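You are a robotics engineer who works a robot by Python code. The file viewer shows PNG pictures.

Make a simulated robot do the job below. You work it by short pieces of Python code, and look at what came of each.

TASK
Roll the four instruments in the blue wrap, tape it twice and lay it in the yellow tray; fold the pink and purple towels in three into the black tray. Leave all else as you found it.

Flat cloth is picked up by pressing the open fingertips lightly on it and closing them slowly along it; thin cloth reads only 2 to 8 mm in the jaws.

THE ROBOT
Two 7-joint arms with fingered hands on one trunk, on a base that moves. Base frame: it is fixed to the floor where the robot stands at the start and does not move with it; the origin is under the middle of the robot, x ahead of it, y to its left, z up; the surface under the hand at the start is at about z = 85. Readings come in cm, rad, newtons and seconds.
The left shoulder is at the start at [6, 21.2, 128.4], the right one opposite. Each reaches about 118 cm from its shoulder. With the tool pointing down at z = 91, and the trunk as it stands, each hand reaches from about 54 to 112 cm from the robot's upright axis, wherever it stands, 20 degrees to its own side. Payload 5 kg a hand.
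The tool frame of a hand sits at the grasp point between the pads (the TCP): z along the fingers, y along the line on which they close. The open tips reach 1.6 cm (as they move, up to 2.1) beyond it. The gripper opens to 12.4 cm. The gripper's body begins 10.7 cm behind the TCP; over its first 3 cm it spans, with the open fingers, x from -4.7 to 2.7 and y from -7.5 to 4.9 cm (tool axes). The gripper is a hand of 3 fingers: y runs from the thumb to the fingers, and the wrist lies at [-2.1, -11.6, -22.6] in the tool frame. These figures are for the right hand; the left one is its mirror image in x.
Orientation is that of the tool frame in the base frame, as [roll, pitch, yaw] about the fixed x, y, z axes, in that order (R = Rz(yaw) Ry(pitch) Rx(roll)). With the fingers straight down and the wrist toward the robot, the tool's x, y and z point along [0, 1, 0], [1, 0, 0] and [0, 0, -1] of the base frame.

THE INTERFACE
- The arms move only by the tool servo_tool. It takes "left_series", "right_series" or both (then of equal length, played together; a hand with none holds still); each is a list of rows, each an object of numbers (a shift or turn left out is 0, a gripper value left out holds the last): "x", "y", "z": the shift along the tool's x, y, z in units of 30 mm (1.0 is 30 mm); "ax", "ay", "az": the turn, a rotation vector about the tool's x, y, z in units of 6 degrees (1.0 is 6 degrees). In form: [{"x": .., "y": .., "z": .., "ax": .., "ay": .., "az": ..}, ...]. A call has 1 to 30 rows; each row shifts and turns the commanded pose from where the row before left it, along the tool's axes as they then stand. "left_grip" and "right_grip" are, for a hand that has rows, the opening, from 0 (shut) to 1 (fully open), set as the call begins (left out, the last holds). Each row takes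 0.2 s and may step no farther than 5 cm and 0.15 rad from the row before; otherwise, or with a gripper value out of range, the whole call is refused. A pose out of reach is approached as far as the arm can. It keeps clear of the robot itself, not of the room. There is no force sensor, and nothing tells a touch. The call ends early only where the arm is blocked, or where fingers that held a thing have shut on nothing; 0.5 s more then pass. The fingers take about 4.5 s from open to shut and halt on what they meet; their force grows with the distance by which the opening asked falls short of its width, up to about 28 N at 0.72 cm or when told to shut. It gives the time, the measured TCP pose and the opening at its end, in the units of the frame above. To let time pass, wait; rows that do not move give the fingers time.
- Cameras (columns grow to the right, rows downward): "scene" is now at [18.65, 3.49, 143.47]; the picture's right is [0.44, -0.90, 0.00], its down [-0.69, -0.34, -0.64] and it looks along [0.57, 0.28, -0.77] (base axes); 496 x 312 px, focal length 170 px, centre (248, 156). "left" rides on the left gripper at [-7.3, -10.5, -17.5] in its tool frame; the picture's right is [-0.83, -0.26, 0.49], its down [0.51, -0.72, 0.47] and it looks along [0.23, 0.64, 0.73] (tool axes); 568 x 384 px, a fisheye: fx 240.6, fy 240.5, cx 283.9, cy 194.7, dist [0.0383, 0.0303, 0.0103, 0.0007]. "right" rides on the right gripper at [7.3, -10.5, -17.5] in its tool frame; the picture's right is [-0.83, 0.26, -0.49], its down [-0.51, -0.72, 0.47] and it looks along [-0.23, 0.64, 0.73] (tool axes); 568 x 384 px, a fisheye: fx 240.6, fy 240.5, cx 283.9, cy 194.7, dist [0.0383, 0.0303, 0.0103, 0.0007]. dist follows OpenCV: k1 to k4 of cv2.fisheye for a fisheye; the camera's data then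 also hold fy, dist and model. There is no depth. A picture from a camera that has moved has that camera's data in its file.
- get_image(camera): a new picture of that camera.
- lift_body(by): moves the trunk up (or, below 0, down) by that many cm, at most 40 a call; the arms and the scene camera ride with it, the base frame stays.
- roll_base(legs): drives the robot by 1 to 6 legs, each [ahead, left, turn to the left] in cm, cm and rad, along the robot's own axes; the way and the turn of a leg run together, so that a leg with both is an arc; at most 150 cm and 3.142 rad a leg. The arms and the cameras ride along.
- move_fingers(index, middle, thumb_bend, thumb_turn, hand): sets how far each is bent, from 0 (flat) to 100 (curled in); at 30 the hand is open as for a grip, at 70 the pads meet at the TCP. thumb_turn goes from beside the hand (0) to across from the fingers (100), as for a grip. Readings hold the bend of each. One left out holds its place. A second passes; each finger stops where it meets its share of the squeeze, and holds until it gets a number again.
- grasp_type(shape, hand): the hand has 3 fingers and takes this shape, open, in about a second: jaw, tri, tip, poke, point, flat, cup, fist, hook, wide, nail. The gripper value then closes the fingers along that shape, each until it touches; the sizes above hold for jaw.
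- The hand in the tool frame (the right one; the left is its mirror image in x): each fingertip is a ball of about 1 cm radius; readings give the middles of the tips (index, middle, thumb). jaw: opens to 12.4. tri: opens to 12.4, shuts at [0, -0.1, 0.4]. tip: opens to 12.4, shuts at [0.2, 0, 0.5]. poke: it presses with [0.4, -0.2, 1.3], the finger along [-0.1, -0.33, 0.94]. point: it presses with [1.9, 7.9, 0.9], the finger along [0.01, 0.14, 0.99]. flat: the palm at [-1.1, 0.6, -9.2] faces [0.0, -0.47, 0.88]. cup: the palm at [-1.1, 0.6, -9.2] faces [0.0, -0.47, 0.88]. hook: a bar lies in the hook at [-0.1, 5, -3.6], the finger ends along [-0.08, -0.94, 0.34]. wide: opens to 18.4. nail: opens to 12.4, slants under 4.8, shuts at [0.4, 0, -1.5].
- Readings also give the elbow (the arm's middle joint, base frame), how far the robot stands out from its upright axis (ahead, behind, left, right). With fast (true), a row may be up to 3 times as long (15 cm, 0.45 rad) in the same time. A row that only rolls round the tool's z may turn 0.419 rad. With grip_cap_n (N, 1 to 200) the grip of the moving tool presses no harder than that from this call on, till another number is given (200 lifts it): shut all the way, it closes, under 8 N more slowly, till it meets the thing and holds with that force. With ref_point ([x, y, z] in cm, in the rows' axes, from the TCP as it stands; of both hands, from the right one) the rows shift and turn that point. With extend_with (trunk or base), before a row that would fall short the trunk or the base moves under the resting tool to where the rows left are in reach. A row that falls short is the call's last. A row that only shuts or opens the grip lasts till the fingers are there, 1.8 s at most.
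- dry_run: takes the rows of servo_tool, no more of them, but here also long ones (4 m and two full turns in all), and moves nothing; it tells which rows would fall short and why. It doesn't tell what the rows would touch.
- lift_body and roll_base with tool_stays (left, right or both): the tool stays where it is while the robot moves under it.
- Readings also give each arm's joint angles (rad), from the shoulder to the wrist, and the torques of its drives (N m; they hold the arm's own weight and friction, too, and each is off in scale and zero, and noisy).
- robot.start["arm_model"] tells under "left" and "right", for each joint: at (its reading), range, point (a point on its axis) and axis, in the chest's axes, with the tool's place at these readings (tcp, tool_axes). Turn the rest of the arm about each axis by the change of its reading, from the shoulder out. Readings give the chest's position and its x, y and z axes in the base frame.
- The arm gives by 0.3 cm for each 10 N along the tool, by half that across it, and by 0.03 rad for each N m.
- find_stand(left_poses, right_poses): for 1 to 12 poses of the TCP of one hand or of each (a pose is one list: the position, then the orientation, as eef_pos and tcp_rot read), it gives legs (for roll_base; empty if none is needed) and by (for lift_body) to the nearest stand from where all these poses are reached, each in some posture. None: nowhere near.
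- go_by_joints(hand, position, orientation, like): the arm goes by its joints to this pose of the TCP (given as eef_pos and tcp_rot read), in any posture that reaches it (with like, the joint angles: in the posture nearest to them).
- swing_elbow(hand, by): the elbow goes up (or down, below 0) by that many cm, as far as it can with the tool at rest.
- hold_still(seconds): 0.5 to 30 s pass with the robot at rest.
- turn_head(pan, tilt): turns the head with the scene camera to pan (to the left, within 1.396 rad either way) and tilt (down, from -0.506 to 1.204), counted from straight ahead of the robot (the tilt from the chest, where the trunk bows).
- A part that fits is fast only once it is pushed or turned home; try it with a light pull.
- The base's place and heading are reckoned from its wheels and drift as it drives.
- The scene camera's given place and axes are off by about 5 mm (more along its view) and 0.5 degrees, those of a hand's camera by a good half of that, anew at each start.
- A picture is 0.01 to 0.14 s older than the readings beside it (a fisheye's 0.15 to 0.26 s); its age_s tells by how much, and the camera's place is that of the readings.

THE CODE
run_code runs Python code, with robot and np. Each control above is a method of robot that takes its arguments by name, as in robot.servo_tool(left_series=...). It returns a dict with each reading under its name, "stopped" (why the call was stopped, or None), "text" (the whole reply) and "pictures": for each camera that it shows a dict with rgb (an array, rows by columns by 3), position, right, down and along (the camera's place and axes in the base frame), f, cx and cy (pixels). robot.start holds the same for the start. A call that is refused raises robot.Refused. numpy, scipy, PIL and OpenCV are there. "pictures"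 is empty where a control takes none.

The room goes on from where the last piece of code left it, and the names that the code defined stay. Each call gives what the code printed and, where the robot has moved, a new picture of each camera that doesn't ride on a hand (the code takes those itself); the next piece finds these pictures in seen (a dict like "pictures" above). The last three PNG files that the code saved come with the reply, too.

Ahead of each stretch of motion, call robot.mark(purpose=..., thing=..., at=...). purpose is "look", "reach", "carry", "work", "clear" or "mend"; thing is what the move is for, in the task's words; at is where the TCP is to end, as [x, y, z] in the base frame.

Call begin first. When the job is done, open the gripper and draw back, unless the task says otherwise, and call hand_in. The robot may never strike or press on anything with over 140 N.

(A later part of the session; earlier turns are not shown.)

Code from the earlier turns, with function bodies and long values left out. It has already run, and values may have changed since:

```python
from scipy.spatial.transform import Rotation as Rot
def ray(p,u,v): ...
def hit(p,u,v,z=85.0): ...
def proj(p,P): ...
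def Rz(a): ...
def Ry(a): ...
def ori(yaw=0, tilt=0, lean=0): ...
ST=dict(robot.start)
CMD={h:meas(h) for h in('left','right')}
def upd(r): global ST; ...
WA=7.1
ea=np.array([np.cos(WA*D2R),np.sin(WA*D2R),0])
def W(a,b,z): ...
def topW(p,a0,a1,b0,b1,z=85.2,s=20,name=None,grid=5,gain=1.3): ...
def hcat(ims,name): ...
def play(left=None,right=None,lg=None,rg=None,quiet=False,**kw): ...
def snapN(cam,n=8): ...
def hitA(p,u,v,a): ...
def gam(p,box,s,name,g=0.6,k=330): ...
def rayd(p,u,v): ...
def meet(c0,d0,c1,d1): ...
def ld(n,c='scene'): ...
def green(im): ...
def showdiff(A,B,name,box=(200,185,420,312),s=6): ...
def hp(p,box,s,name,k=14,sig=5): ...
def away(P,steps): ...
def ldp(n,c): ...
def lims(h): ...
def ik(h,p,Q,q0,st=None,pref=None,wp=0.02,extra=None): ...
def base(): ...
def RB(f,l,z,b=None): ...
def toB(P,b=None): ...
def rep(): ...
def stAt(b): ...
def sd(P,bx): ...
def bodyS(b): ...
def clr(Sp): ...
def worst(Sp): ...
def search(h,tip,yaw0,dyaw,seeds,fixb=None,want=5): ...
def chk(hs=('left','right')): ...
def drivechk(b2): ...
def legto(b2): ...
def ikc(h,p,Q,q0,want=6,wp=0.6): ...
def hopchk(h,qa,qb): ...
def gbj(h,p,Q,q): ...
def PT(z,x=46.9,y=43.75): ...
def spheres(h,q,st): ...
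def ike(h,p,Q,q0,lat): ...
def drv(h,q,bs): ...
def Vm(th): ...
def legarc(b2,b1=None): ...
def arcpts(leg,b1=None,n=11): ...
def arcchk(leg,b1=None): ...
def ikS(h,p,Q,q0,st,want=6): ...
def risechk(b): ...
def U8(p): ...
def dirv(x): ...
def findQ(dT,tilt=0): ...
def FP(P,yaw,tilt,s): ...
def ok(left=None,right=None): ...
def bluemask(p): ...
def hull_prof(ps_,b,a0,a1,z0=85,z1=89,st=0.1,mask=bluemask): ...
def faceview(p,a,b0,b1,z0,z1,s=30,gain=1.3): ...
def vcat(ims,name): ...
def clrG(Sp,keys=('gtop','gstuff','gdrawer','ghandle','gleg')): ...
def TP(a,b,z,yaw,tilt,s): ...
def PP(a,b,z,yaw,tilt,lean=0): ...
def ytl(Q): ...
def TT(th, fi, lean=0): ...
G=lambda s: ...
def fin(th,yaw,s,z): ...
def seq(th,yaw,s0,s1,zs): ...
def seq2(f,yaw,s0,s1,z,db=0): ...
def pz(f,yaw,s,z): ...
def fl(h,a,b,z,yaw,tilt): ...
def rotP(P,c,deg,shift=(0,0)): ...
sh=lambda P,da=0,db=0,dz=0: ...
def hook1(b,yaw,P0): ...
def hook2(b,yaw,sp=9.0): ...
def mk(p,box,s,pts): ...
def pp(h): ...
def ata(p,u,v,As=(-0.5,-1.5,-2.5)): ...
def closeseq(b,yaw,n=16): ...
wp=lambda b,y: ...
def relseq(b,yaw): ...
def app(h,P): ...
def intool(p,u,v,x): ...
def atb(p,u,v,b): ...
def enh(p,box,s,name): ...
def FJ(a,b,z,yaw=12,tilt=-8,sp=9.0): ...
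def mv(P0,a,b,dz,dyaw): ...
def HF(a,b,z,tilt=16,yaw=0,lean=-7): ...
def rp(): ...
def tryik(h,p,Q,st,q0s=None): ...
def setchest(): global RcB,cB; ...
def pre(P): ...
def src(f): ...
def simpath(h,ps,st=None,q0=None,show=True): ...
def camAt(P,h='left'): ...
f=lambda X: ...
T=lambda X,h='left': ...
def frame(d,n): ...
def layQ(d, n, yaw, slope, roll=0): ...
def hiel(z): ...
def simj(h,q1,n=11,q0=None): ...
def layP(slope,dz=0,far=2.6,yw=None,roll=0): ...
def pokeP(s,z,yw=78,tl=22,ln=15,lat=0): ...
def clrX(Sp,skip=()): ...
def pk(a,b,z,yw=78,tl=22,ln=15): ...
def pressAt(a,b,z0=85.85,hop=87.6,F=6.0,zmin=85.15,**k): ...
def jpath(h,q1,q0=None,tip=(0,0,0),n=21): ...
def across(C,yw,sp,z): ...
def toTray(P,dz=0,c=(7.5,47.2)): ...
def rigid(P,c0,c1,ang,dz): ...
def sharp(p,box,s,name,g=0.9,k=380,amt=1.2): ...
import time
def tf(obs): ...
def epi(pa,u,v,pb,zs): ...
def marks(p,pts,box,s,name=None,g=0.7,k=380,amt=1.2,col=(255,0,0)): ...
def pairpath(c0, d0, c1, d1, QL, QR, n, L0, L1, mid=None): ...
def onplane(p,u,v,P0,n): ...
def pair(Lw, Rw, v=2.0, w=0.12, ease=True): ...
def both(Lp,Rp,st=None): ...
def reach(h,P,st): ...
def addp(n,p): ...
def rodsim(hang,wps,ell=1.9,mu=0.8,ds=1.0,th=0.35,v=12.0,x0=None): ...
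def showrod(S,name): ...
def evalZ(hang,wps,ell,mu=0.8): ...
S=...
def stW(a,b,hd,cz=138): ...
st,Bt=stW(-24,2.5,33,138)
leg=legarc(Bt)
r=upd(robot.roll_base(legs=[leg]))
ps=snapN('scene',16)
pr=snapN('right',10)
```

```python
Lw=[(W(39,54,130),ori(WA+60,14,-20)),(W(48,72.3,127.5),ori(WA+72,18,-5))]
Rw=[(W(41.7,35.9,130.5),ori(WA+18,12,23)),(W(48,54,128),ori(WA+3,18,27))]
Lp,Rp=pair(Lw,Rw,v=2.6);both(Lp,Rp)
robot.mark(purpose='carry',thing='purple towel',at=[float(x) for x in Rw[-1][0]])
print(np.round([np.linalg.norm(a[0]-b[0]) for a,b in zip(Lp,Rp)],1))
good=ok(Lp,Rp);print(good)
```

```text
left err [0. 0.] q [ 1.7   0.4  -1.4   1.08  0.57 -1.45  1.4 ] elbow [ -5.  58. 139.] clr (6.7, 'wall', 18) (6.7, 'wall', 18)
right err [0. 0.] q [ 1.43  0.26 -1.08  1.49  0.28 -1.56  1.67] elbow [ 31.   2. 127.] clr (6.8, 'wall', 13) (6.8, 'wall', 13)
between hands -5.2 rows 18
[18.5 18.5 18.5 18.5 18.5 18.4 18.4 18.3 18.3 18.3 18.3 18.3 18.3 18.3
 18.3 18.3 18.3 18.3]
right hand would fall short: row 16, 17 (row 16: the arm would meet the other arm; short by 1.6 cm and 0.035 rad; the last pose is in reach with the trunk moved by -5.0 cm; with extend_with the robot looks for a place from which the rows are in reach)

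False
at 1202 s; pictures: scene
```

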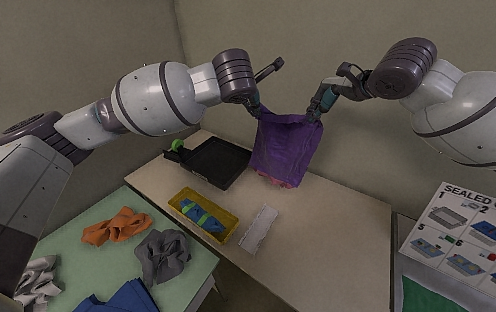

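```python
qL0=np.array([1.7,0.4,-1.4,1.08,0.57,-1.45,1.4]);qR0=np.array([1.43,0.4,-1.08,1.3,0.8,-1.2,0.8])
def gap(A,B): return (np.linalg.norm(A[:,None,:3]-B[None,:,:3],axis=2)-A[:,None,3]-B[None,:,3]).min()
for lo in[(70,5,-10),(70,0,-15),(80,0,-10),(60,5,-10),(75,10,-5)]:
  for ro in[(40,10,20),(40,20,20),(55,15,10),(30,10,30)]:
    o=[]
    for aa,z in((50,124),(51.5,97),(42,88.5)):
        ql,el,al,_=ik('left',W(aa,72,z),ori(WA+lo[0],lo[1],lo[2]),qL0);qr,er,ar,_=ik('right',W(aa,53.7,z),ori(WA+ro[0],ro[1],ro[2]),qR0)
        A=spheres('left',ql,ST)[0];B=spheres('right',qr,ST)[0]
        o.append((round(gap(A,B),1),round(el+er,1),round(ql[3],2),min(clrX(A,('btray','table')),clrX(B,('btray','table')))[0]))
    print(lo,ro,np.array(o).tolist())
```

```text
(70, 5, -10) (40, 10, 20) [[4.7, 0.0, 0.92, 2.4], [4.7, 0.0, 0.69, 0.9], [4.7, 0.0, 1.03, 10.4]]
(70, 5, -10) (40, 20, 20) [[5.8, 0.0, 0.92, 4.0], [5.8, 0.0, 0.69, 2.5], [5.8, 0.0, 1.03, 10.6]]
(70, 5, -10) (55, 15, 10) [[3.6, 0.0, 0.92, 3.4], [3.6, 0.0, 0.69, 1.9], [3.6, 0.0, 1.03, 11.4]]
(70, 5, -10) (30, 10, 30) [[6.7, 0.0, 0.92, 2.4], [6.7, 0.0, 0.69, 0.9], [6.7, 0.0, 1.03, 10.4]]
(70, 0, -15) (40, 10, 20) [[7.3, 0.0, 0.91, 2.4], [7.3, 0.0, 0.69, 0.9], [7.3, 0.0, 1.03, 10.4]]
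(70, 0, -15) (40, 20, 20) [[8.2, 0.0, 0.91, 4.0], [8.2, 0.0, 0.69, 2.5], [8.2, 0.0, 1.03, 10.6]]
(70, 0, -15) (55, 15, 10) [[6.1, 0.0, 0.91, 3.4], [6.1, 0.0, 0.69, 1.9], [6.1, 0.0, 1.03, 11.4]]
(70, 0, -15) (30, 10, 30) [[9.3, 0.0, 0.91, 2.4], [9.3, 0.0, 0.69, 0.9], [9.3, 0.0, 1.03, 10.4]]
(80, 0, -10) (40, 10, 20) [[6.1, 0.0, 0.78, 2.4], [6.0, 0.0, 0.51, 0.9], [6.5, 0.0, 0.95, 10.4]]
(80, 0, -10) (40, 20, 20) [[6.1, 0.0, 0.78, 3.4], [6.6, 0.0, 0.51, 1.9], [7.8, 0.0, 0.95, 10.6]]
(80, 0, -10) (55, 15, 10) [[5.5, 0.0, 0.78, 3.4], [5.5, 0.0, 0.51, 1.9], [5.5, 0.0, 0.95, 11.4]]
(80, 0, -10) (30, 10, 30) [[6.7, 0.0, 0.78, 2.4], [6.5, 0.0, 0.51, 0.9], [7.7, 0.0, 0.95, 10.4]]
(60, 5, -10) (40, 10, 20) [[5.4, 0.0, 0.95, 2.4], [5.4, 0.0, 0.73, 0.9], [5.4, 0.0, 1.05, 10.4]]
(60, 5, -10) (40, 20, 20) [[6.2, 0.0, 0.95, 4.0], [6.2, 0.0, 0.73, 2.5], [6.2, 0.0, 1.05, 10.6]]
(60, 5, -10) (55, 15, 10) [[4.1, 0.0, 0.95, 3.4], [4.1, 0.0, 0.73, 1.9], [4.1, 0.0, 1.05, 11.4]]
(60, 5, -10) (30, 10, 30) [[7.4, 0.0, 0.95, 2.4], [7.4, 0.0, 0.73, 0.9], [7.4, 0.0, 1.05, 10.4]]
(75, 10, -5) (40, 10, 20) [[2.3, 0.0, 0.88, 2.4], [2.3, 0.0, 0.61, 0.9], [2.3, 0.0, 0.99, 10.4]]
(75, 10, -5) (40, 20, 20) [[3.6, 0.0, 0.88, 3.4], [3.6, 0.0, 0.61, 1.9], [3.6, 0.0, 0.99, 10.6]]
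(75, 10, -5) (55, 15, 10) [[1.3, 0.0, 0.88, 3.4], [1.3, 0.0, 0.61, 1.9], [1.3, 0.0, 0.99, 11.4]]
(75, 10, -5) (30, 10, 30) [[4.0, 0.0, 0.88, 2.4], [3.9, 0.0, 0.61, 0.9], [4.0, 0.0, 0.99, 10.4]]
at 1202 s; pictures: none, as the robot has not moved
```

```python
QL=ori(WA+74,0,-12);QR=ori(WA+42,24,18)
Lw=[(W(39,54,130),ori(WA+62,5,-21)),(W(48,72.3,127.5),QL)]
Rw=[(W(41.7,35.9,130.5),ori(WA+36,17,19)),(W(48,54,128),QR)]
Lp,Rp=pair(Lw,Rw,v=2.5);both(Lp,Rp)
if ok(Lp,Rp):
    r=play(Lp,Rp);time.sleep(2.5)
    pl=snapN('left',3);pr=snapN('right',3);ps=snapN('scene',6)
    gam(pl,(100,100,568,384),2,'a.png',0.6,380);gam(pr,(0,100,368,384),3,'b.png',0.6,380);sharp(ps,(150,70,290,200),8,'c.png',0.55,420)
```

```text
left err [0. 0.] q [ 1.7   0.38 -1.27  0.92  0.84 -1.42  1.29] elbow [ -4.  57. 139.] clr (7.2, 'wall', 18) (7.2, 'wall', 18)
right err [0. 0.] q [ 1.38  0.4  -0.99  1.52  0.6  -1.08  1.01] elbow [ 33.  -5. 126.] clr (6.4, 'wall', 13) (6.4, 'wall', 13)
between hands 6.9 rows 19
left t 1207.1 pos [ 89.26  71.99 127.45] err [-0.06 -0.02 -0.05] rot err [ 0.  -0.3  0.1] w 0.0 tips [[-0.84, 0.4, 0.48], [1.59, 0.07, 0.47], [0.23, -1.02, 0.36]] 
   q [1.689, 0.386, -1.258, 0.929, 0.827, -1.417, 1.29] tau [50.44, 1.12, 14.21, 2.28, -1.16, 0.77, 0.23] elbow [39.11, 50.32, 138.79] bend [70.0, 72.0, 70.0, 100.0]
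right t 1207.1 pos [ 91.66  53.87 128.04] err [-0.08 -0.    0.04] rot err [ 0.1 -0.1 -0. ] w 0.0 tips [[0.74, 0.47, 0.44], [-1.68, 0.26, 0.51], [-0.1, -1.18, 0.43]] 
   q [1.375, 0.393, -0.986, 1.518, 0.592, -1.082, 1.005] tau [51.64, 0.3, 17.6, 7.92, -1.41, 1.01, 0.3] elbow [84.51, -6.6, 125.59] bend [70.0, 71.0, 70.0, 100.0]
at 1209 s; pictures: scene, a.png, b.png, c.png
```

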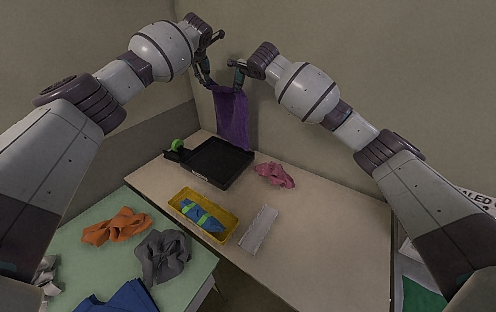

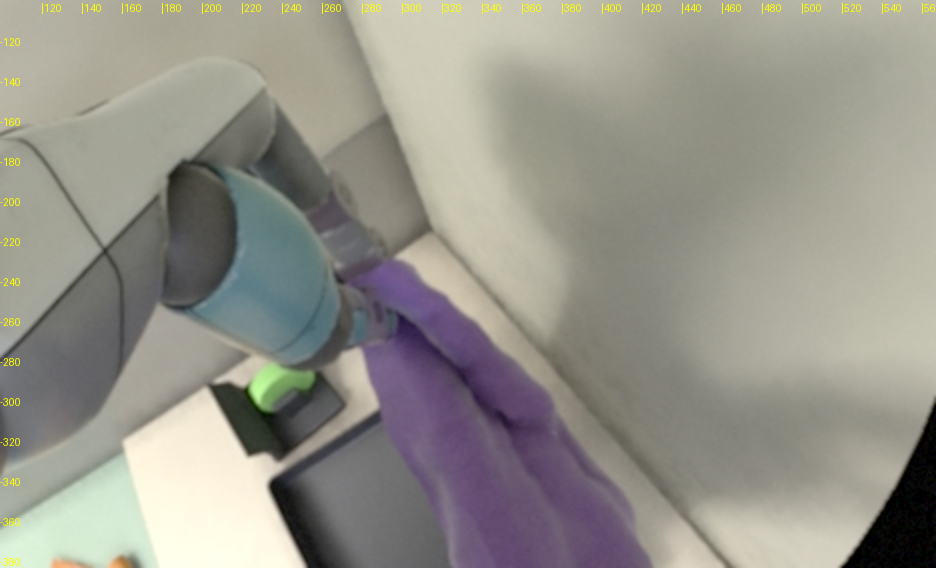

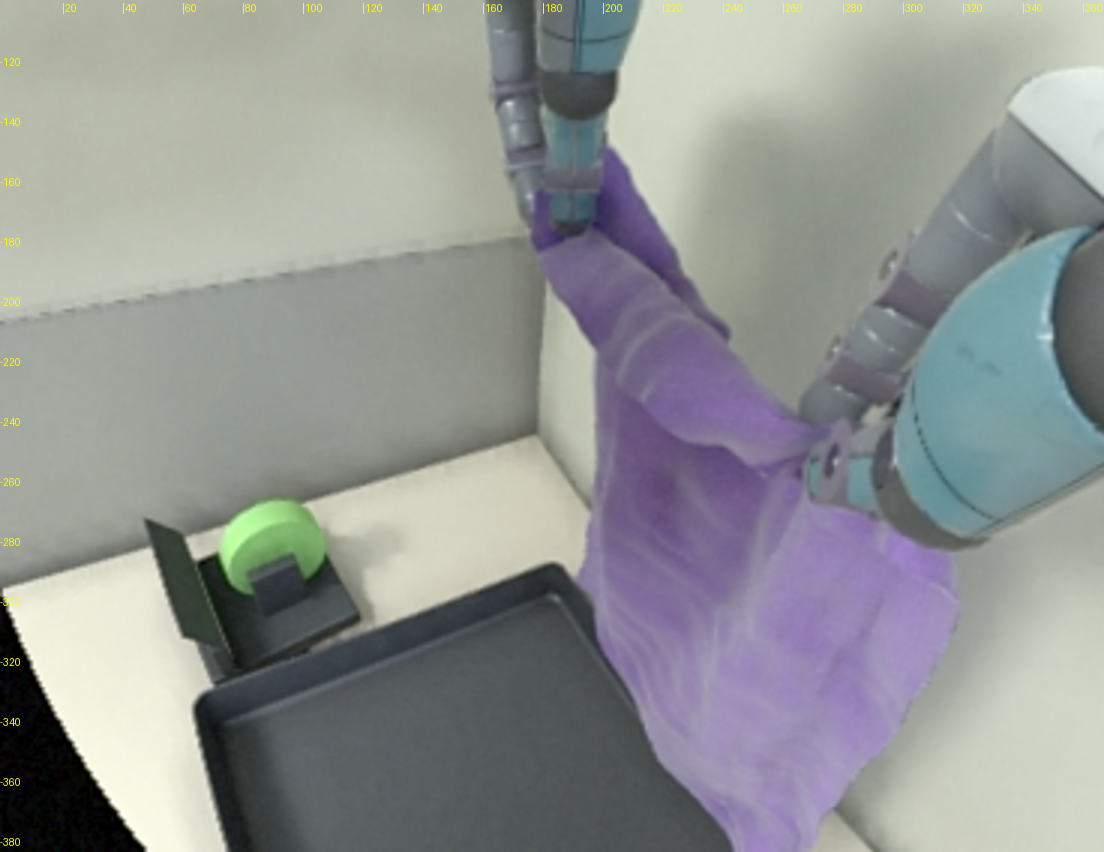

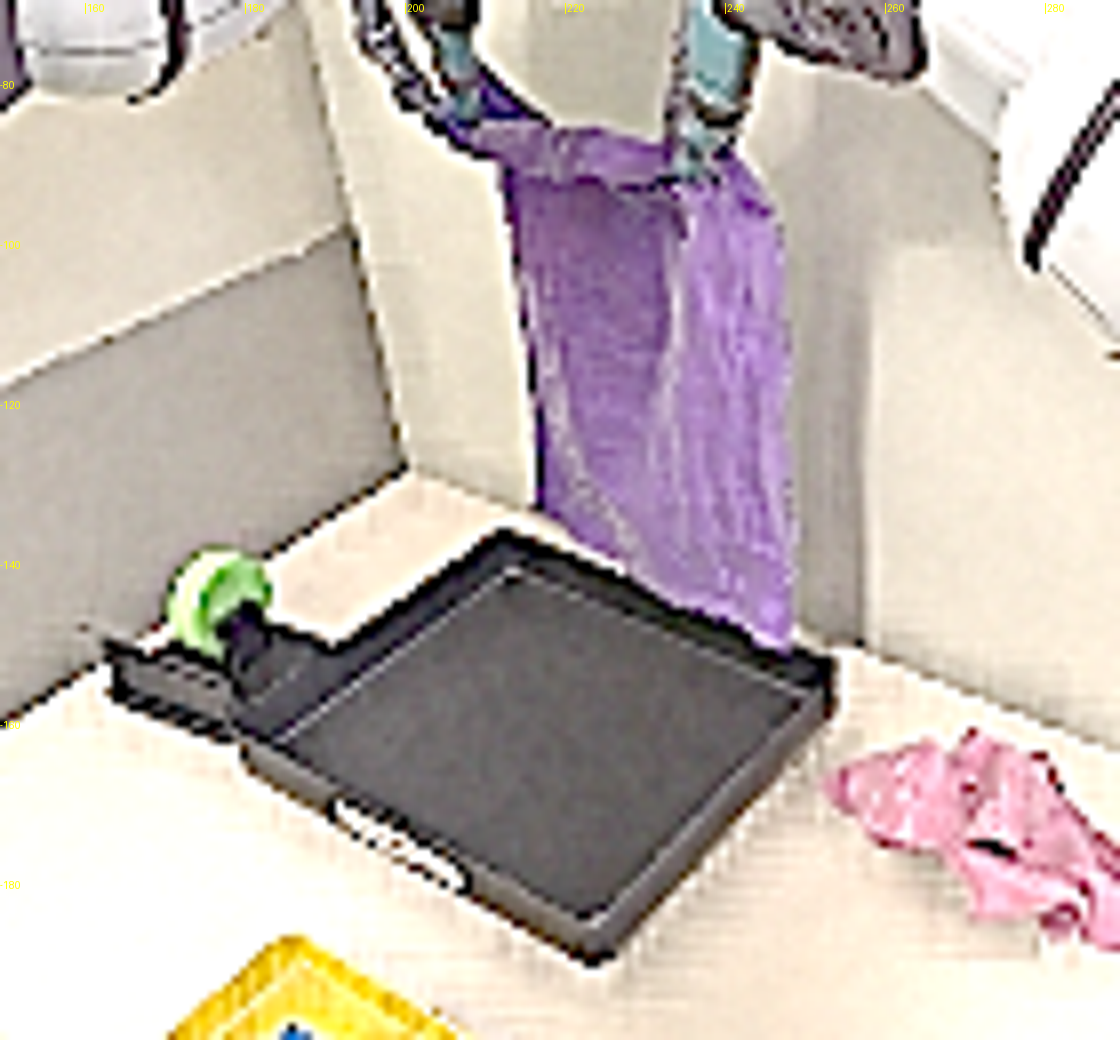

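```python
time.sleep(2)
pl=snapN('left',6);pr=snapN('right',8);ps=snapN('scene',12)
sharp(pr,(150,230,330,384),6,'a.png',0.6,400);sharp(ps,(200,115,262,165),16,'b.png',0.55,420)
def calS(ps,obs):
    # rotate the scene camera so that known points fall where they are seen
    A=np.array([ray(ps,u,v) for X,u,v in obs]);B=np.array([(X-ps['position'])/np.linalg.norm(X-ps['position']) for X,u,v in obs])
    M=Rot.align_vectors(B,A)[0].as_matrix();q=dict(ps)
    for k in('right','down','along'):q[k]=M@ps[k]
    return q
FL=hit(pr,184,298.5,85.4);NL=hit(pr,74,341,85.4);print(f(FL),f(NL),f(hit(pr,184.5,287,89.8)),f(hit(pr,63.5,335,89.8)))
print(f(hit(ps,213,140.5,85.4)),f(hit(ps,212,135.5,89.8)),f(hit(ps,253,151.5,89.8)),f(hit(ps,222.5,185,89.8)))
```

```text
[51.71 79.12 85.4 ] [23.56 79.73 85.4 ] [52.05 79.5  89.8 ] [22.59 79.25 89.8 ]
[53.32 80.5  85.4 ] [53.04 80.36 89.8 ] [53.48 48.21 89.8 ] [23.61 47.53 89.8 ]
at 1209 s; pictures: a.png, b.png
```

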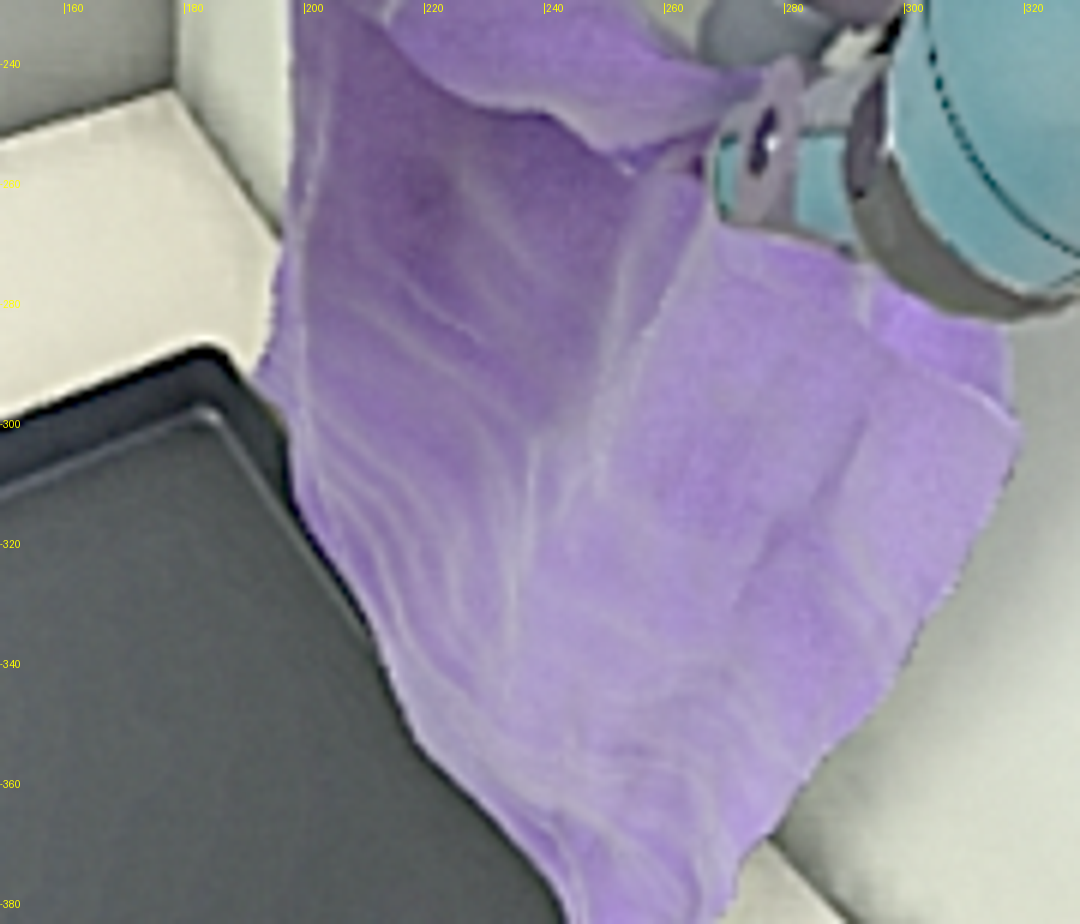

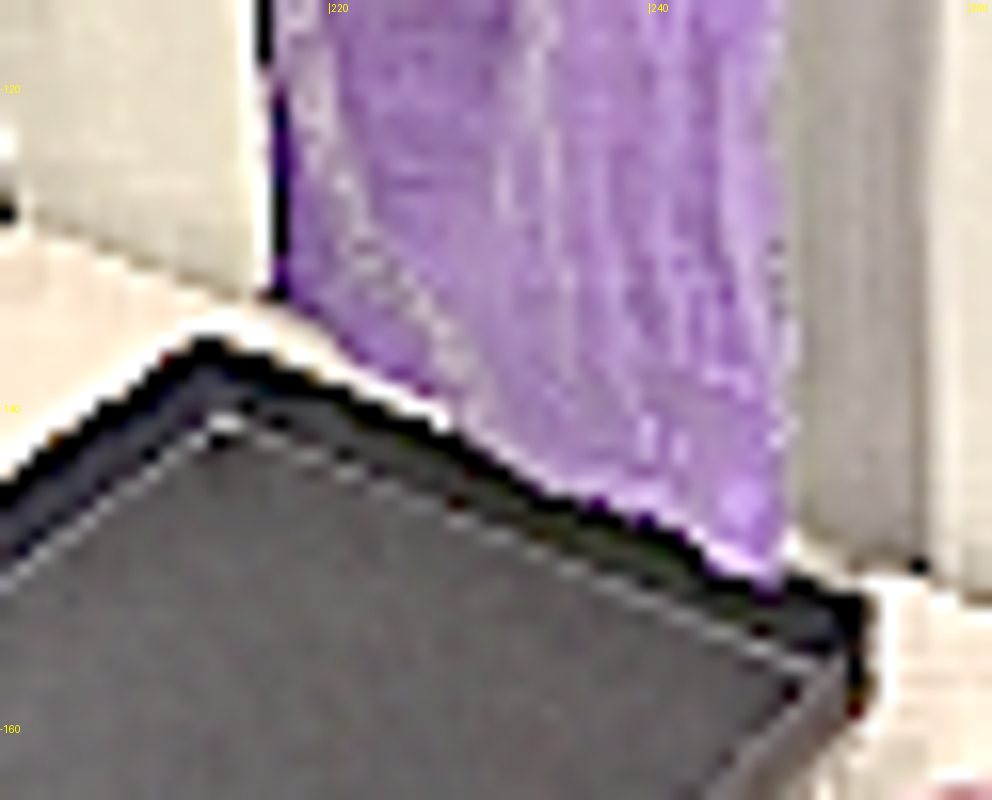

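```python
pS=calS(ps,[(FL,213,140.5),(hit(pr,184.5,287,89.8),212,135.5),(W(22.7,46.8,89.8),222.5,185)])
tf([(pr,191.5,292),(pS,216,133)])
for a_ in(46,47,48,49,50):print(a_,f(onplane(pS,247.5,151.3,W(a_,0,0),ea)),f(onplane(pS,233,144.3,W(a_,0,0),ea)),proj(pr,onplane(pS,233,144.3,W(a_,0,0),ea)).round(),proj(pr,onplane(pS,240,146.8,W(a_,0,0),ea)).round(),proj(pr,onplane(pS,225,139,W(a_,0,0),ea)).round())
```

```text
[51.54 75.05 93.34] [0.07 0.07] dist from right tcp 40.7
46 [46.   47.35 94.45] [46.   57.23 95.22] [216. 365.] [233. 386.] [200. 338.]
47 [47.   48.   93.45] [47.   58.04 94.23] [218. 361.] [234. 381.] [201. 334.]
48 [48.   48.64 92.44] [48.   58.84 93.23] [219. 357.] [235. 377.] [203. 331.]
49 [49.   49.28 91.43] [49.   59.65 92.24] [220. 353.] [236. 372.] [204. 327.]
50 [50.   49.92 90.42] [50.   60.46 91.24] [222. 349.] [237. 368.] [206. 324.]
at 1209 s; pictures: none, as the robot has not moved
```

```python
for ell in(1.4,1.9,2.6):print(evalZ(35.5,[(0,36.3),(-1,34.5),(-10.8,25.3),(0.5,11.3),(-4,8),(-9.2,3),(-9.2,3)],ell)[0])
x0=50.4;bL,bR=73.4,55.1
def ZW(x,z,dzl=-0.8,ql=None,qr=None): return (W(x,bL,z+dzl),QL if ql is None else ql),(W(x,bR,z),QR if qr is None else qr)
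w1=[ZW(48.2,123.5),ZW(50.2,121.9),ZW(49.4,119.9),ZW(x0-10.8,85.4+25.3)]
w2=[ZW(x0+0.4,85.4+11.6)]
robot.mark(purpose='work',thing='purple towel',at=[float(x) for x in w2[-1][1][0]])
L1,R1=pair([w[0] for w in w1],[w[1] for w in w1],v=1.3)
sv=dict(CMD);CMD['left'],CMD['right']=L1[-1],R1[-1]
L2,R2=pair([w[0] for w in w2],[w[1] for w in w2],v=1.4);CMD.update(sv)
both(L1+L2,R1+R2);good=ok(L1+L2,R1+R2);print(good,len(L1),len(L2))
if good:
    r=play(L1,R1)
    pr1=snapN('right',3);ps1=snapN('scene',6)
    sharp(pr1,(100,200,340,384),4,'a.png',0.6,400);sharp(ps1,(170,100,270,195),10,'b.png',0.55,420)
```

```text
{'tail': np.float64(-0.3), 'near': np.float64(-10.9), 'far': np.float64(-1.5), 'h': np.float64(1.5)}
{'tail': np.float64(-0.1), 'near': np.float64(-13.3), 'far': np.float64(-1.0), 'h': np.float64(1.8)}
{'tail': np.float64(0.1), 'near': np.float64(-13.3), 'far': np.float64(-1.6), 'h': np.float64(3.0)}
left err [0. 0.] q [ 1.4   0.23 -1.33  0.59  0.71 -1.    1.35] elbow [ -1.  51. 125.] clr (4.4, 'wall', 18) (4.4, 'wall', 18)
right err [0. 0.] q [ 1.08  0.34 -1.09  1.24  0.3  -0.64  1.11] elbow [ 27.  -5. 113.] clr (3.6, 'wall', 13) (3.6, 'wall', 13)
between hands 7.4 rows 36
True 21 15
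left t 1214.1 pos [ 80.75  71.91 109.94] err [-0.09 -0.08  0.04] rot err [ 0.2 -0.3 -0. ] w 0.0 tips [[-0.84, 0.4, 0.48], [1.59, 0.07, 0.47], [0.23, -1.02, 0.36]] 
   q [1.456, 0.616, -1.299, 1.269, 0.744, -1.321, 1.473] tau [46.46, 3.34, 16.74, 1.13, -1.21, 0.58, 0.1] elbow [28.5, 54.41, 129.2] bend [70.0, 72.0, 70.0, 100.0]
right t 1214.1 pos [ 83.18  53.85 110.83] err [-0.08 -0.    0.13] rot err [ 0.1 -0.1 -0. ] w 0.0 tips [[0.74, 0.47, 0.44], [-1.68, 0.26, 0.51], [-0.23, -1.2, 0.45]] 
   q [1.119, 0.368, -1.054, 1.644, 0.29, -1.035, 1.182] tau [46.29, -1.05, 16.22, 11.14, -1.55, 0.87, 0.26] elbow [80.4, -8.4, 114.59] bend [70.0, 71.0, 70.0, 100.0]
at 1214 s; pictures: scene, a.png, b.png
```

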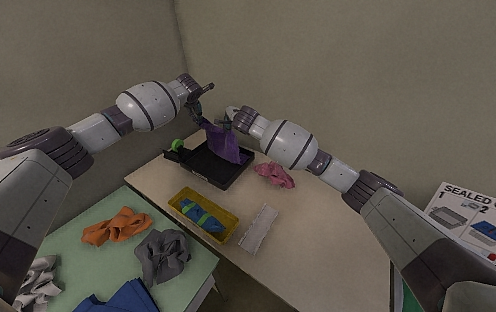

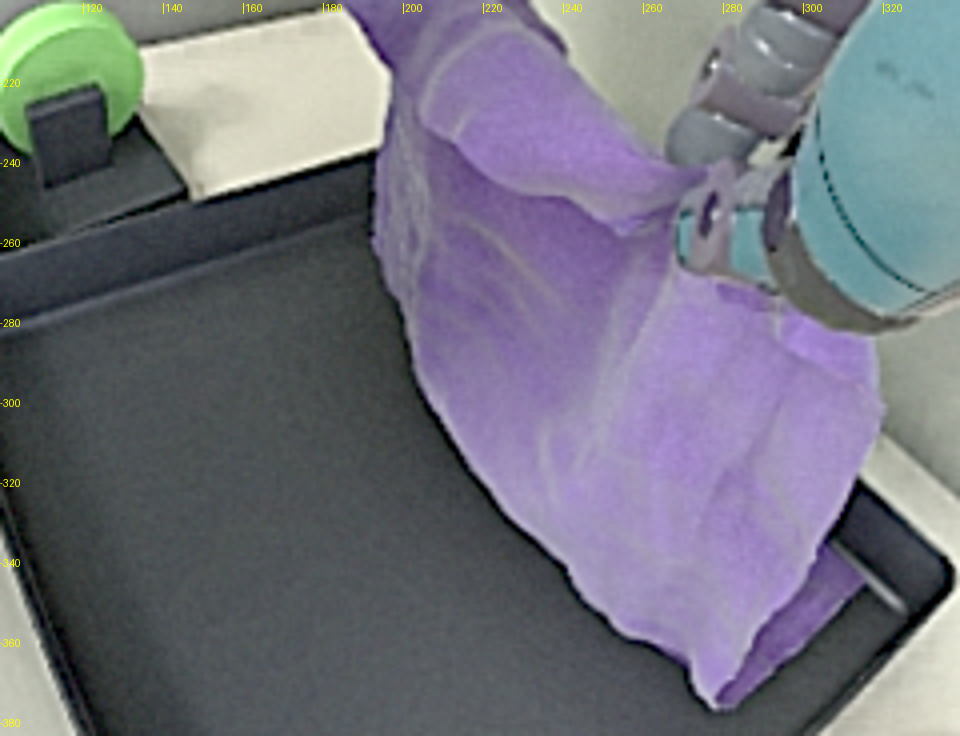

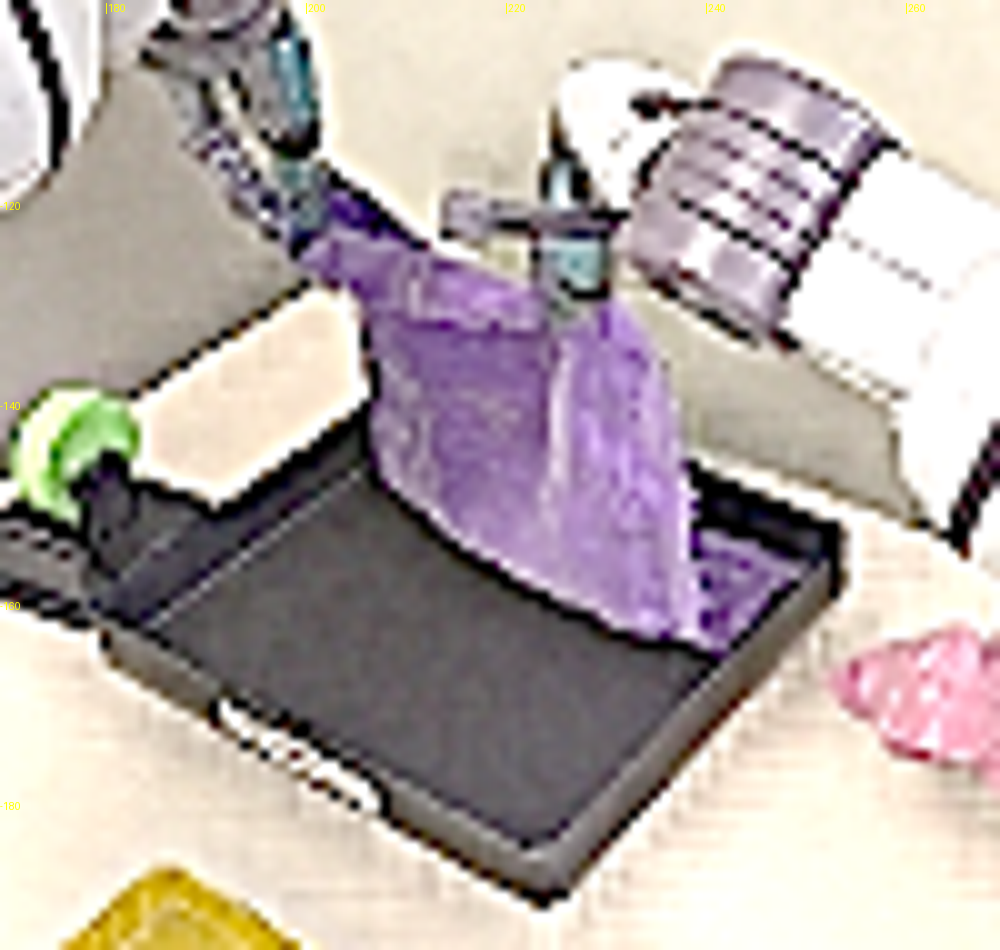

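```python
print('tail',f(hit(pr1,316.5,344,85.6)),f(hit(pr1,307,335,85.6)),'wall',f(hit(pr1,326,352,85.4)))
for uv in[(279,376.5),(255,358),(230,331),(205,295),(193,260)]:print(uv,f(hit(pr1,*uv,86)),f(hit(pr1,*uv,87.5)),f(hit(pr1,*uv,90)))
pS=calS(ps1,[(FL,213,140.5),(W(52.05,79.5,89.8),212,135.5),(W(22.7,46.8,89.8),222.5,185)])
for uv in[(241,165),(230,162),(218,156),(208,148)]:print(uv,f(hit(pS,*uv,86)),f(hit(pS,*uv,87.5)))
```

```text
tail [51.67 48.75 85.6 ] [51.69 51.15 85.6 ] wall [51.92 46.51 85.4 ]
(279, 376.5) [41.89 48.99 86.  ] [41.21 48.89 87.5 ] [40.09 48.72 90.  ]
(255, 358) [40.99 53.67 86.  ] [40.36 53.39 87.5 ] [39.29 52.91 90.  ]
(230, 331) [40.71 59.84 86.  ] [40.08 59.31 87.5 ] [39.04 58.43 90.  ]
(205, 295) [41.17 68.29 86.  ] [40.52 67.43 87.5 ] [39.45 66.   90.  ]
(193, 260) [43.6  77.09 86.  ] [42.86 75.88 87.5 ] [41.62 73.87 90.  ]
(241, 165) [42.08 49.31 86.  ] [40.86 48.43 87.5 ]
(230, 162) [40.67 56.18 86.  ] [39.48 55.14 87.5 ]
(218, 156) [40.97 65.56 86.  ] [39.77 64.32 87.5 ]
(208, 148) [43.48 76.02 86.  ] [42.23 74.56 87.5 ]
at 1214 s; pictures: none, as the robot has not moved
```

```python
w2=[ZW(51.2,85.4+11.6,-1.2)]
L2,R2=pair([w[0] for w in w2],[w[1] for w in w2],v=1.4);both(L2,R2)
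if ok(L2,R2):
    r=play(L2,R2)
    pr2=snapN('right',4);ps2=snapN('scene',8);pl2=snapN('left',4)
    sharp(pr2,(40,130,360,384),3,'a.png',0.6,400);sharp(ps2,(170,110,270,195),10,'b.png',0.55,420);sharp(pl2,(180,180,480,384),3,'c.png',0.6,420)
```

```text
left err [0. 0.] q [ 1.4   0.21 -1.33  0.54  0.72 -0.98  1.33] elbow [  0.  50. 125.] clr (4.0, 'wall', 18) (4.0, 'wall', 18)
right err [0. 0.] q [ 1.08  0.34 -1.09  1.23  0.31 -0.64  1.09] elbow [ 27.  -5. 113.] clr (3.2, 'wall', 13) (3.2, 'wall', 13)
between hands 7.1 rows 16
left t 1217.9 pos [92.2  73.53 95.88] err [-0.14  0.    0.08] rot err [ 0.2 -0.2 -0.1] w 0.0 tips [[-0.84, 0.4, 0.48], [1.59, 0.07, 0.47], [0.23, -1.02, 0.36]] 
   q [1.403, 0.22, -1.344, 0.565, 0.719, -0.983, 1.346] tau [52.69, 2.37, 8.84, 4.16, -0.88, 0.64, 0.29] elbow [44.19, 44.41, 125.12] bend [70.0, 72.0, 70.0, 100.0]
right t 1217.9 pos [94.69 55.38 97.11] err [-0.07 -0.01  0.11] rot err [ 0.1 -0.1 -0.1] w 0.0 tips [[0.74, 0.47, 0.44], [-1.68, 0.26, 0.51], [-0.08, -1.13, 0.4]] 
   q [1.077, 0.337, -1.087, 1.237, 0.304, -0.641, 1.096] tau [49.98, 1.13, 16.68, 12.76, -1.06, 0.9, 0.21] elbow [78.9, -7.7, 112.61] bend [70.0, 71.0, 70.0, 100.0]
at 1218 s; pictures: scene, a.png, b.png, c.png
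```

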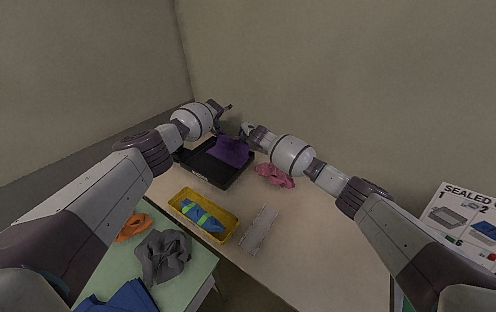

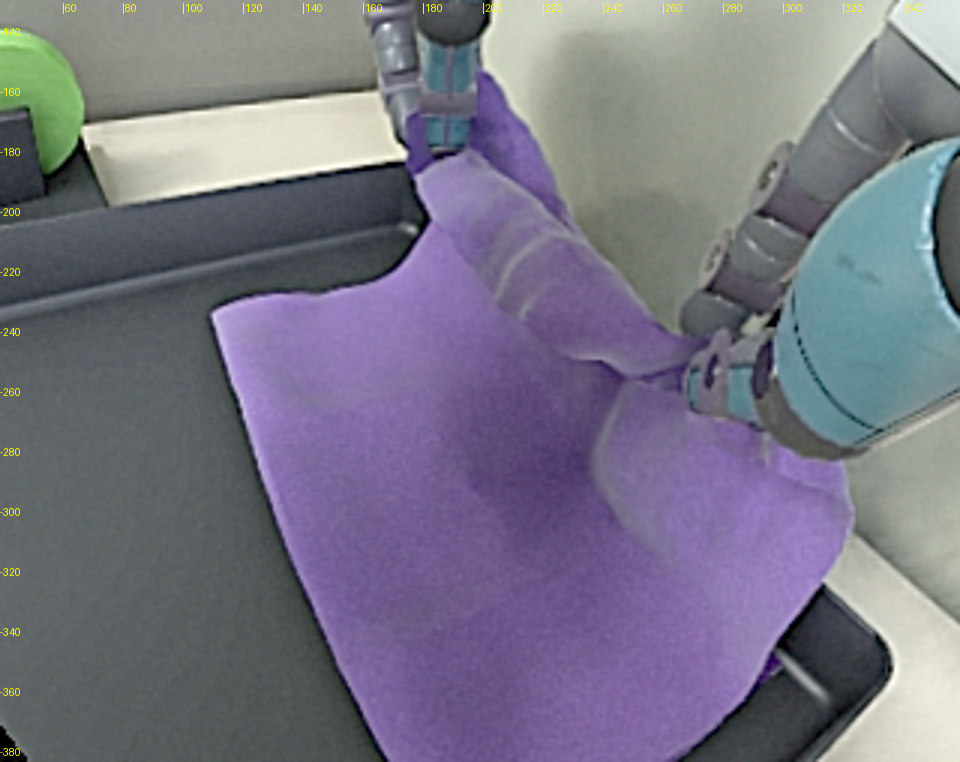

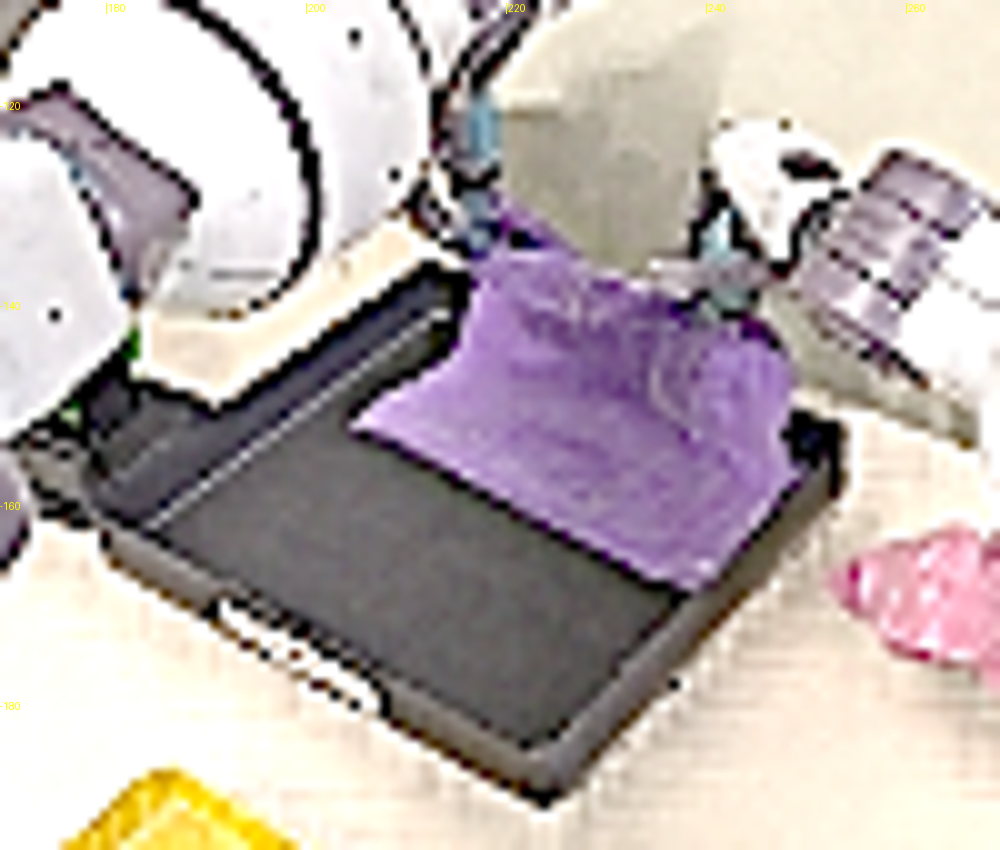

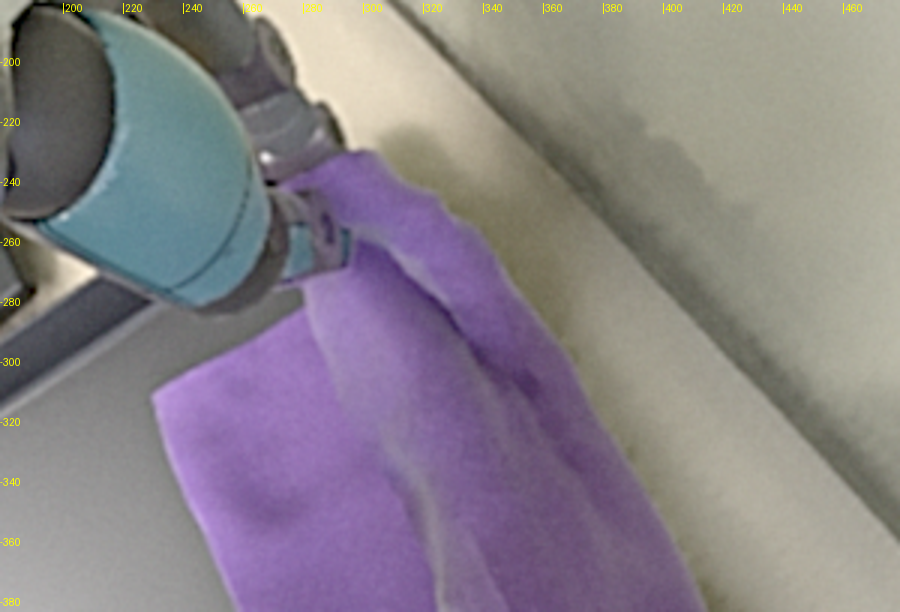

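```python
tf([(pr2,110,234),(pl2,230.5,312)])
for uv in[(110,234),(128,288),(150,347),(168,383)]:print(uv,f(hit(pr2,*uv,86)),f(hit(pr2,*uv,86.8)))
print(f(hit(pl2,230.5,312,86.3)),f(hit(pl2,258,382,86.3)),'tail',f(hit(pr2,300,352,85.6)))
pS=calS(ps2,[(FL,213,140.5),(W(22.7,46.8,89.8),222.5,185),(W(52.2,46.6,89.8),253,151.5)])
for uv in[(204,152),(220,160),(238,168.5)]:print(uv,f(hit(pS,*uv,86)))
```

```text
[39.78 75.54 85.67] [0.24 0.24] dist from right tcp 26.0
(110, 234) [39.59 75.41 86.  ] [39.48 74.46 86.8 ]
(128, 288) [39.17 65.36 86.  ] [39.08 64.74 86.8 ]
(150, 347) [38.55 57.62 86.  ] [38.48 57.25 86.8 ]
(168, 383) [38.38 53.65 86.  ] [38.31 53.41 86.8 ]
[40.25 75.08 86.3 ] [39.35 65.78 86.3 ] tail [51.3  48.58 85.6 ]
(204, 152) [39.21 75.05 86.  ]
(220, 160) [38.8  61.88 86.  ]
(238, 168.5) [38.71 48.83 86.  ]
at 1218 s; pictures: none, as the robot has not moved
```

```python
QL3=ori(WA+68,0,-12);QR3=ori(WA+42,12,14)
Lw=[(W(46.8,bL+0.1,93.6),QL),(W(41.8,bL+0.2,89.8),QL3)]
Rw=[(W(47.3,bR-0.3,94.3),ori(WA+42,19,16)),(W(42.6,bR-0.6,90.0),QR3)]
L3,R3=pair(Lw,Rw,v=1.2);both(L3,R3)
if ok(L3,R3):
    r=play(L3,R3)
    pr3=snapN('right',4);ps3=snapN('scene',8);pl3=snapN('left',4)
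    sharp(pr3,(80,90,400,384),3,'a.png',0.6,400);sharp(ps3,(170,110,270,195),10,'b.png',0.55,420);sharp(pl3,(200,150,540,384),3,'c.png',0.6,420)
```

```text
left err [0. 0.] q [ 1.28  0.49 -1.37  0.99  0.67 -0.97  1.42] elbow [-12.  59. 121.] clr (-0.3, 'btray', 12) (-0.3, 'btray', 12)
right err [0. 0.] q [ 1.06  0.31 -1.18  1.29  0.43 -0.81  1.03] elbow [ 26.  -5. 111.] clr (-0.1, 'btray', 12) (-0.1, 'btray', 12)
between hands 6.6 rows 12
left t 1220.9 pos [82.97 72.37 89.89] err [-0.03 -0.11  0.09] rot err [-0.2 -0.   0.3] w 0.0 tips [[-0.87, 0.33, 0.46], [1.59, 0.07, 0.47], [0.23, -1.02, 0.36]] 
   q [1.286, 0.497, -1.377, 0.997, 0.677, -0.979, 1.429] tau [48.76, 7.79, 15.91, 1.42, -1.41, 0.32, 0.32] elbow [31.98, 50.71, 121.21] bend [70.0, 72.0, 70.0, 100.0]
right t 1220.9 pos [86.24 53.73 90.06] err [-0.08  0.07  0.06] rot err [ 0.3 -0.1 -0.2] w 0.0 tips [[0.74, 0.47, 0.44], [-1.68, 0.26, 0.51], [-0.08, -1.13, 0.4]] 
   q [1.059, 0.314, -1.178, 1.297, 0.417, -0.806, 1.038] tau [48.77, 1.17, 15.54, 11.55, -1.2, 0.49, 0.1] elbow [77.8, -7.09, 111.41] bend [70.0, 71.0, 70.0, 100.0]
at 1221 s; pictures: scene, a.png, b.png, c.png
```

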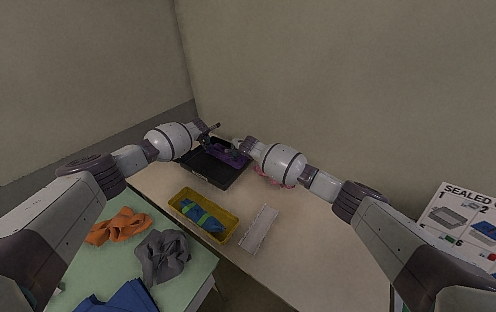

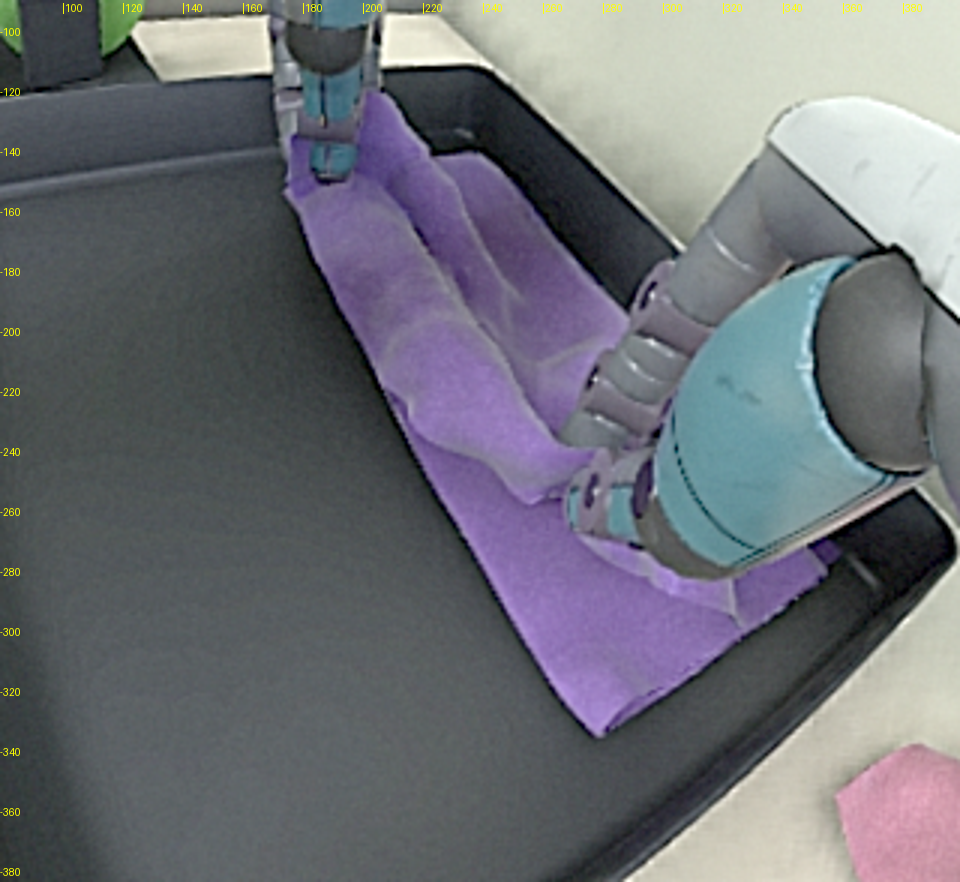

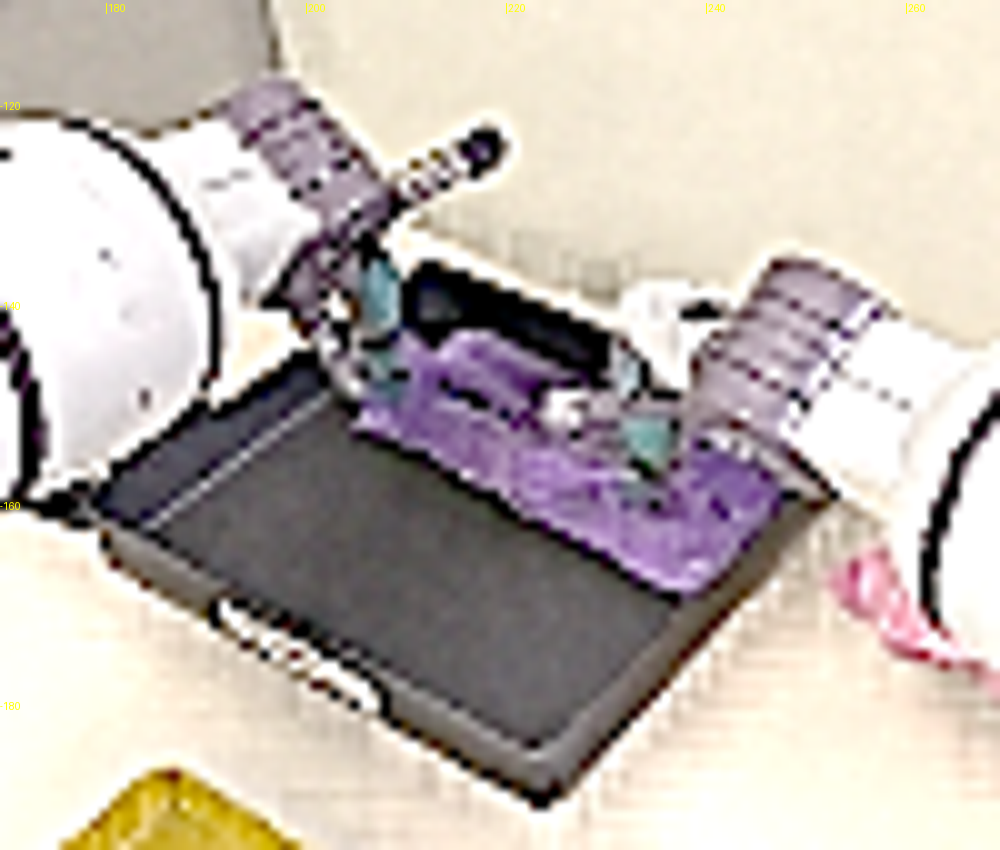

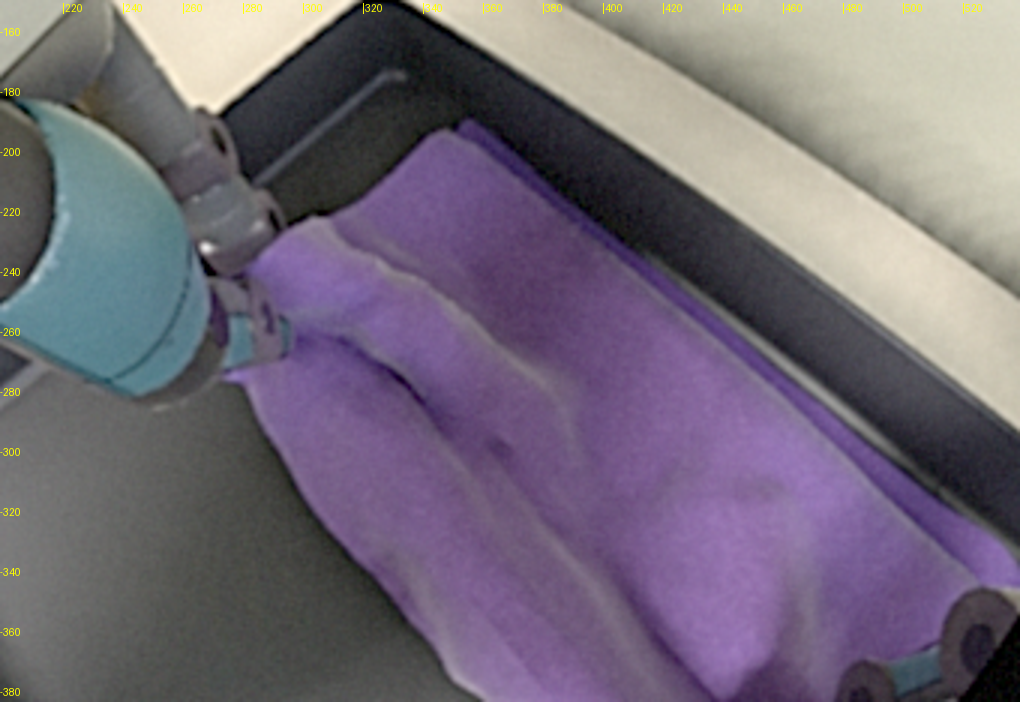

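```python
A=topW(U8(pr3),30,56,44,82,86.2,16,gain=2.0);B=topW(U8(pl3),30,56,44,82,86.2,16,gain=2.0);hcat([A,B],'a.png')
print('far fold',f(hit(pl3,347,192,86.3)),f(hit(pl3,440,265,86.3)),f(hit(pl3,524,346,86.3)),f(hit(pr3,355,280,86.3)),'tail',f(hit(pl3,356,188,85.7)))
sharp(pr3,(190,190,380,345),6,'b.png',0.7,440,2.0)
```

```text
far fold [51.07 74.92 86.3 ] [50.83 62.51 86.3 ] [49.95 52.66 86.3 ] [49.67 48.42 86.3 ] tail [52.42 74.83 85.7 ]
at 1221 s; pictures: a.png, b.png
```

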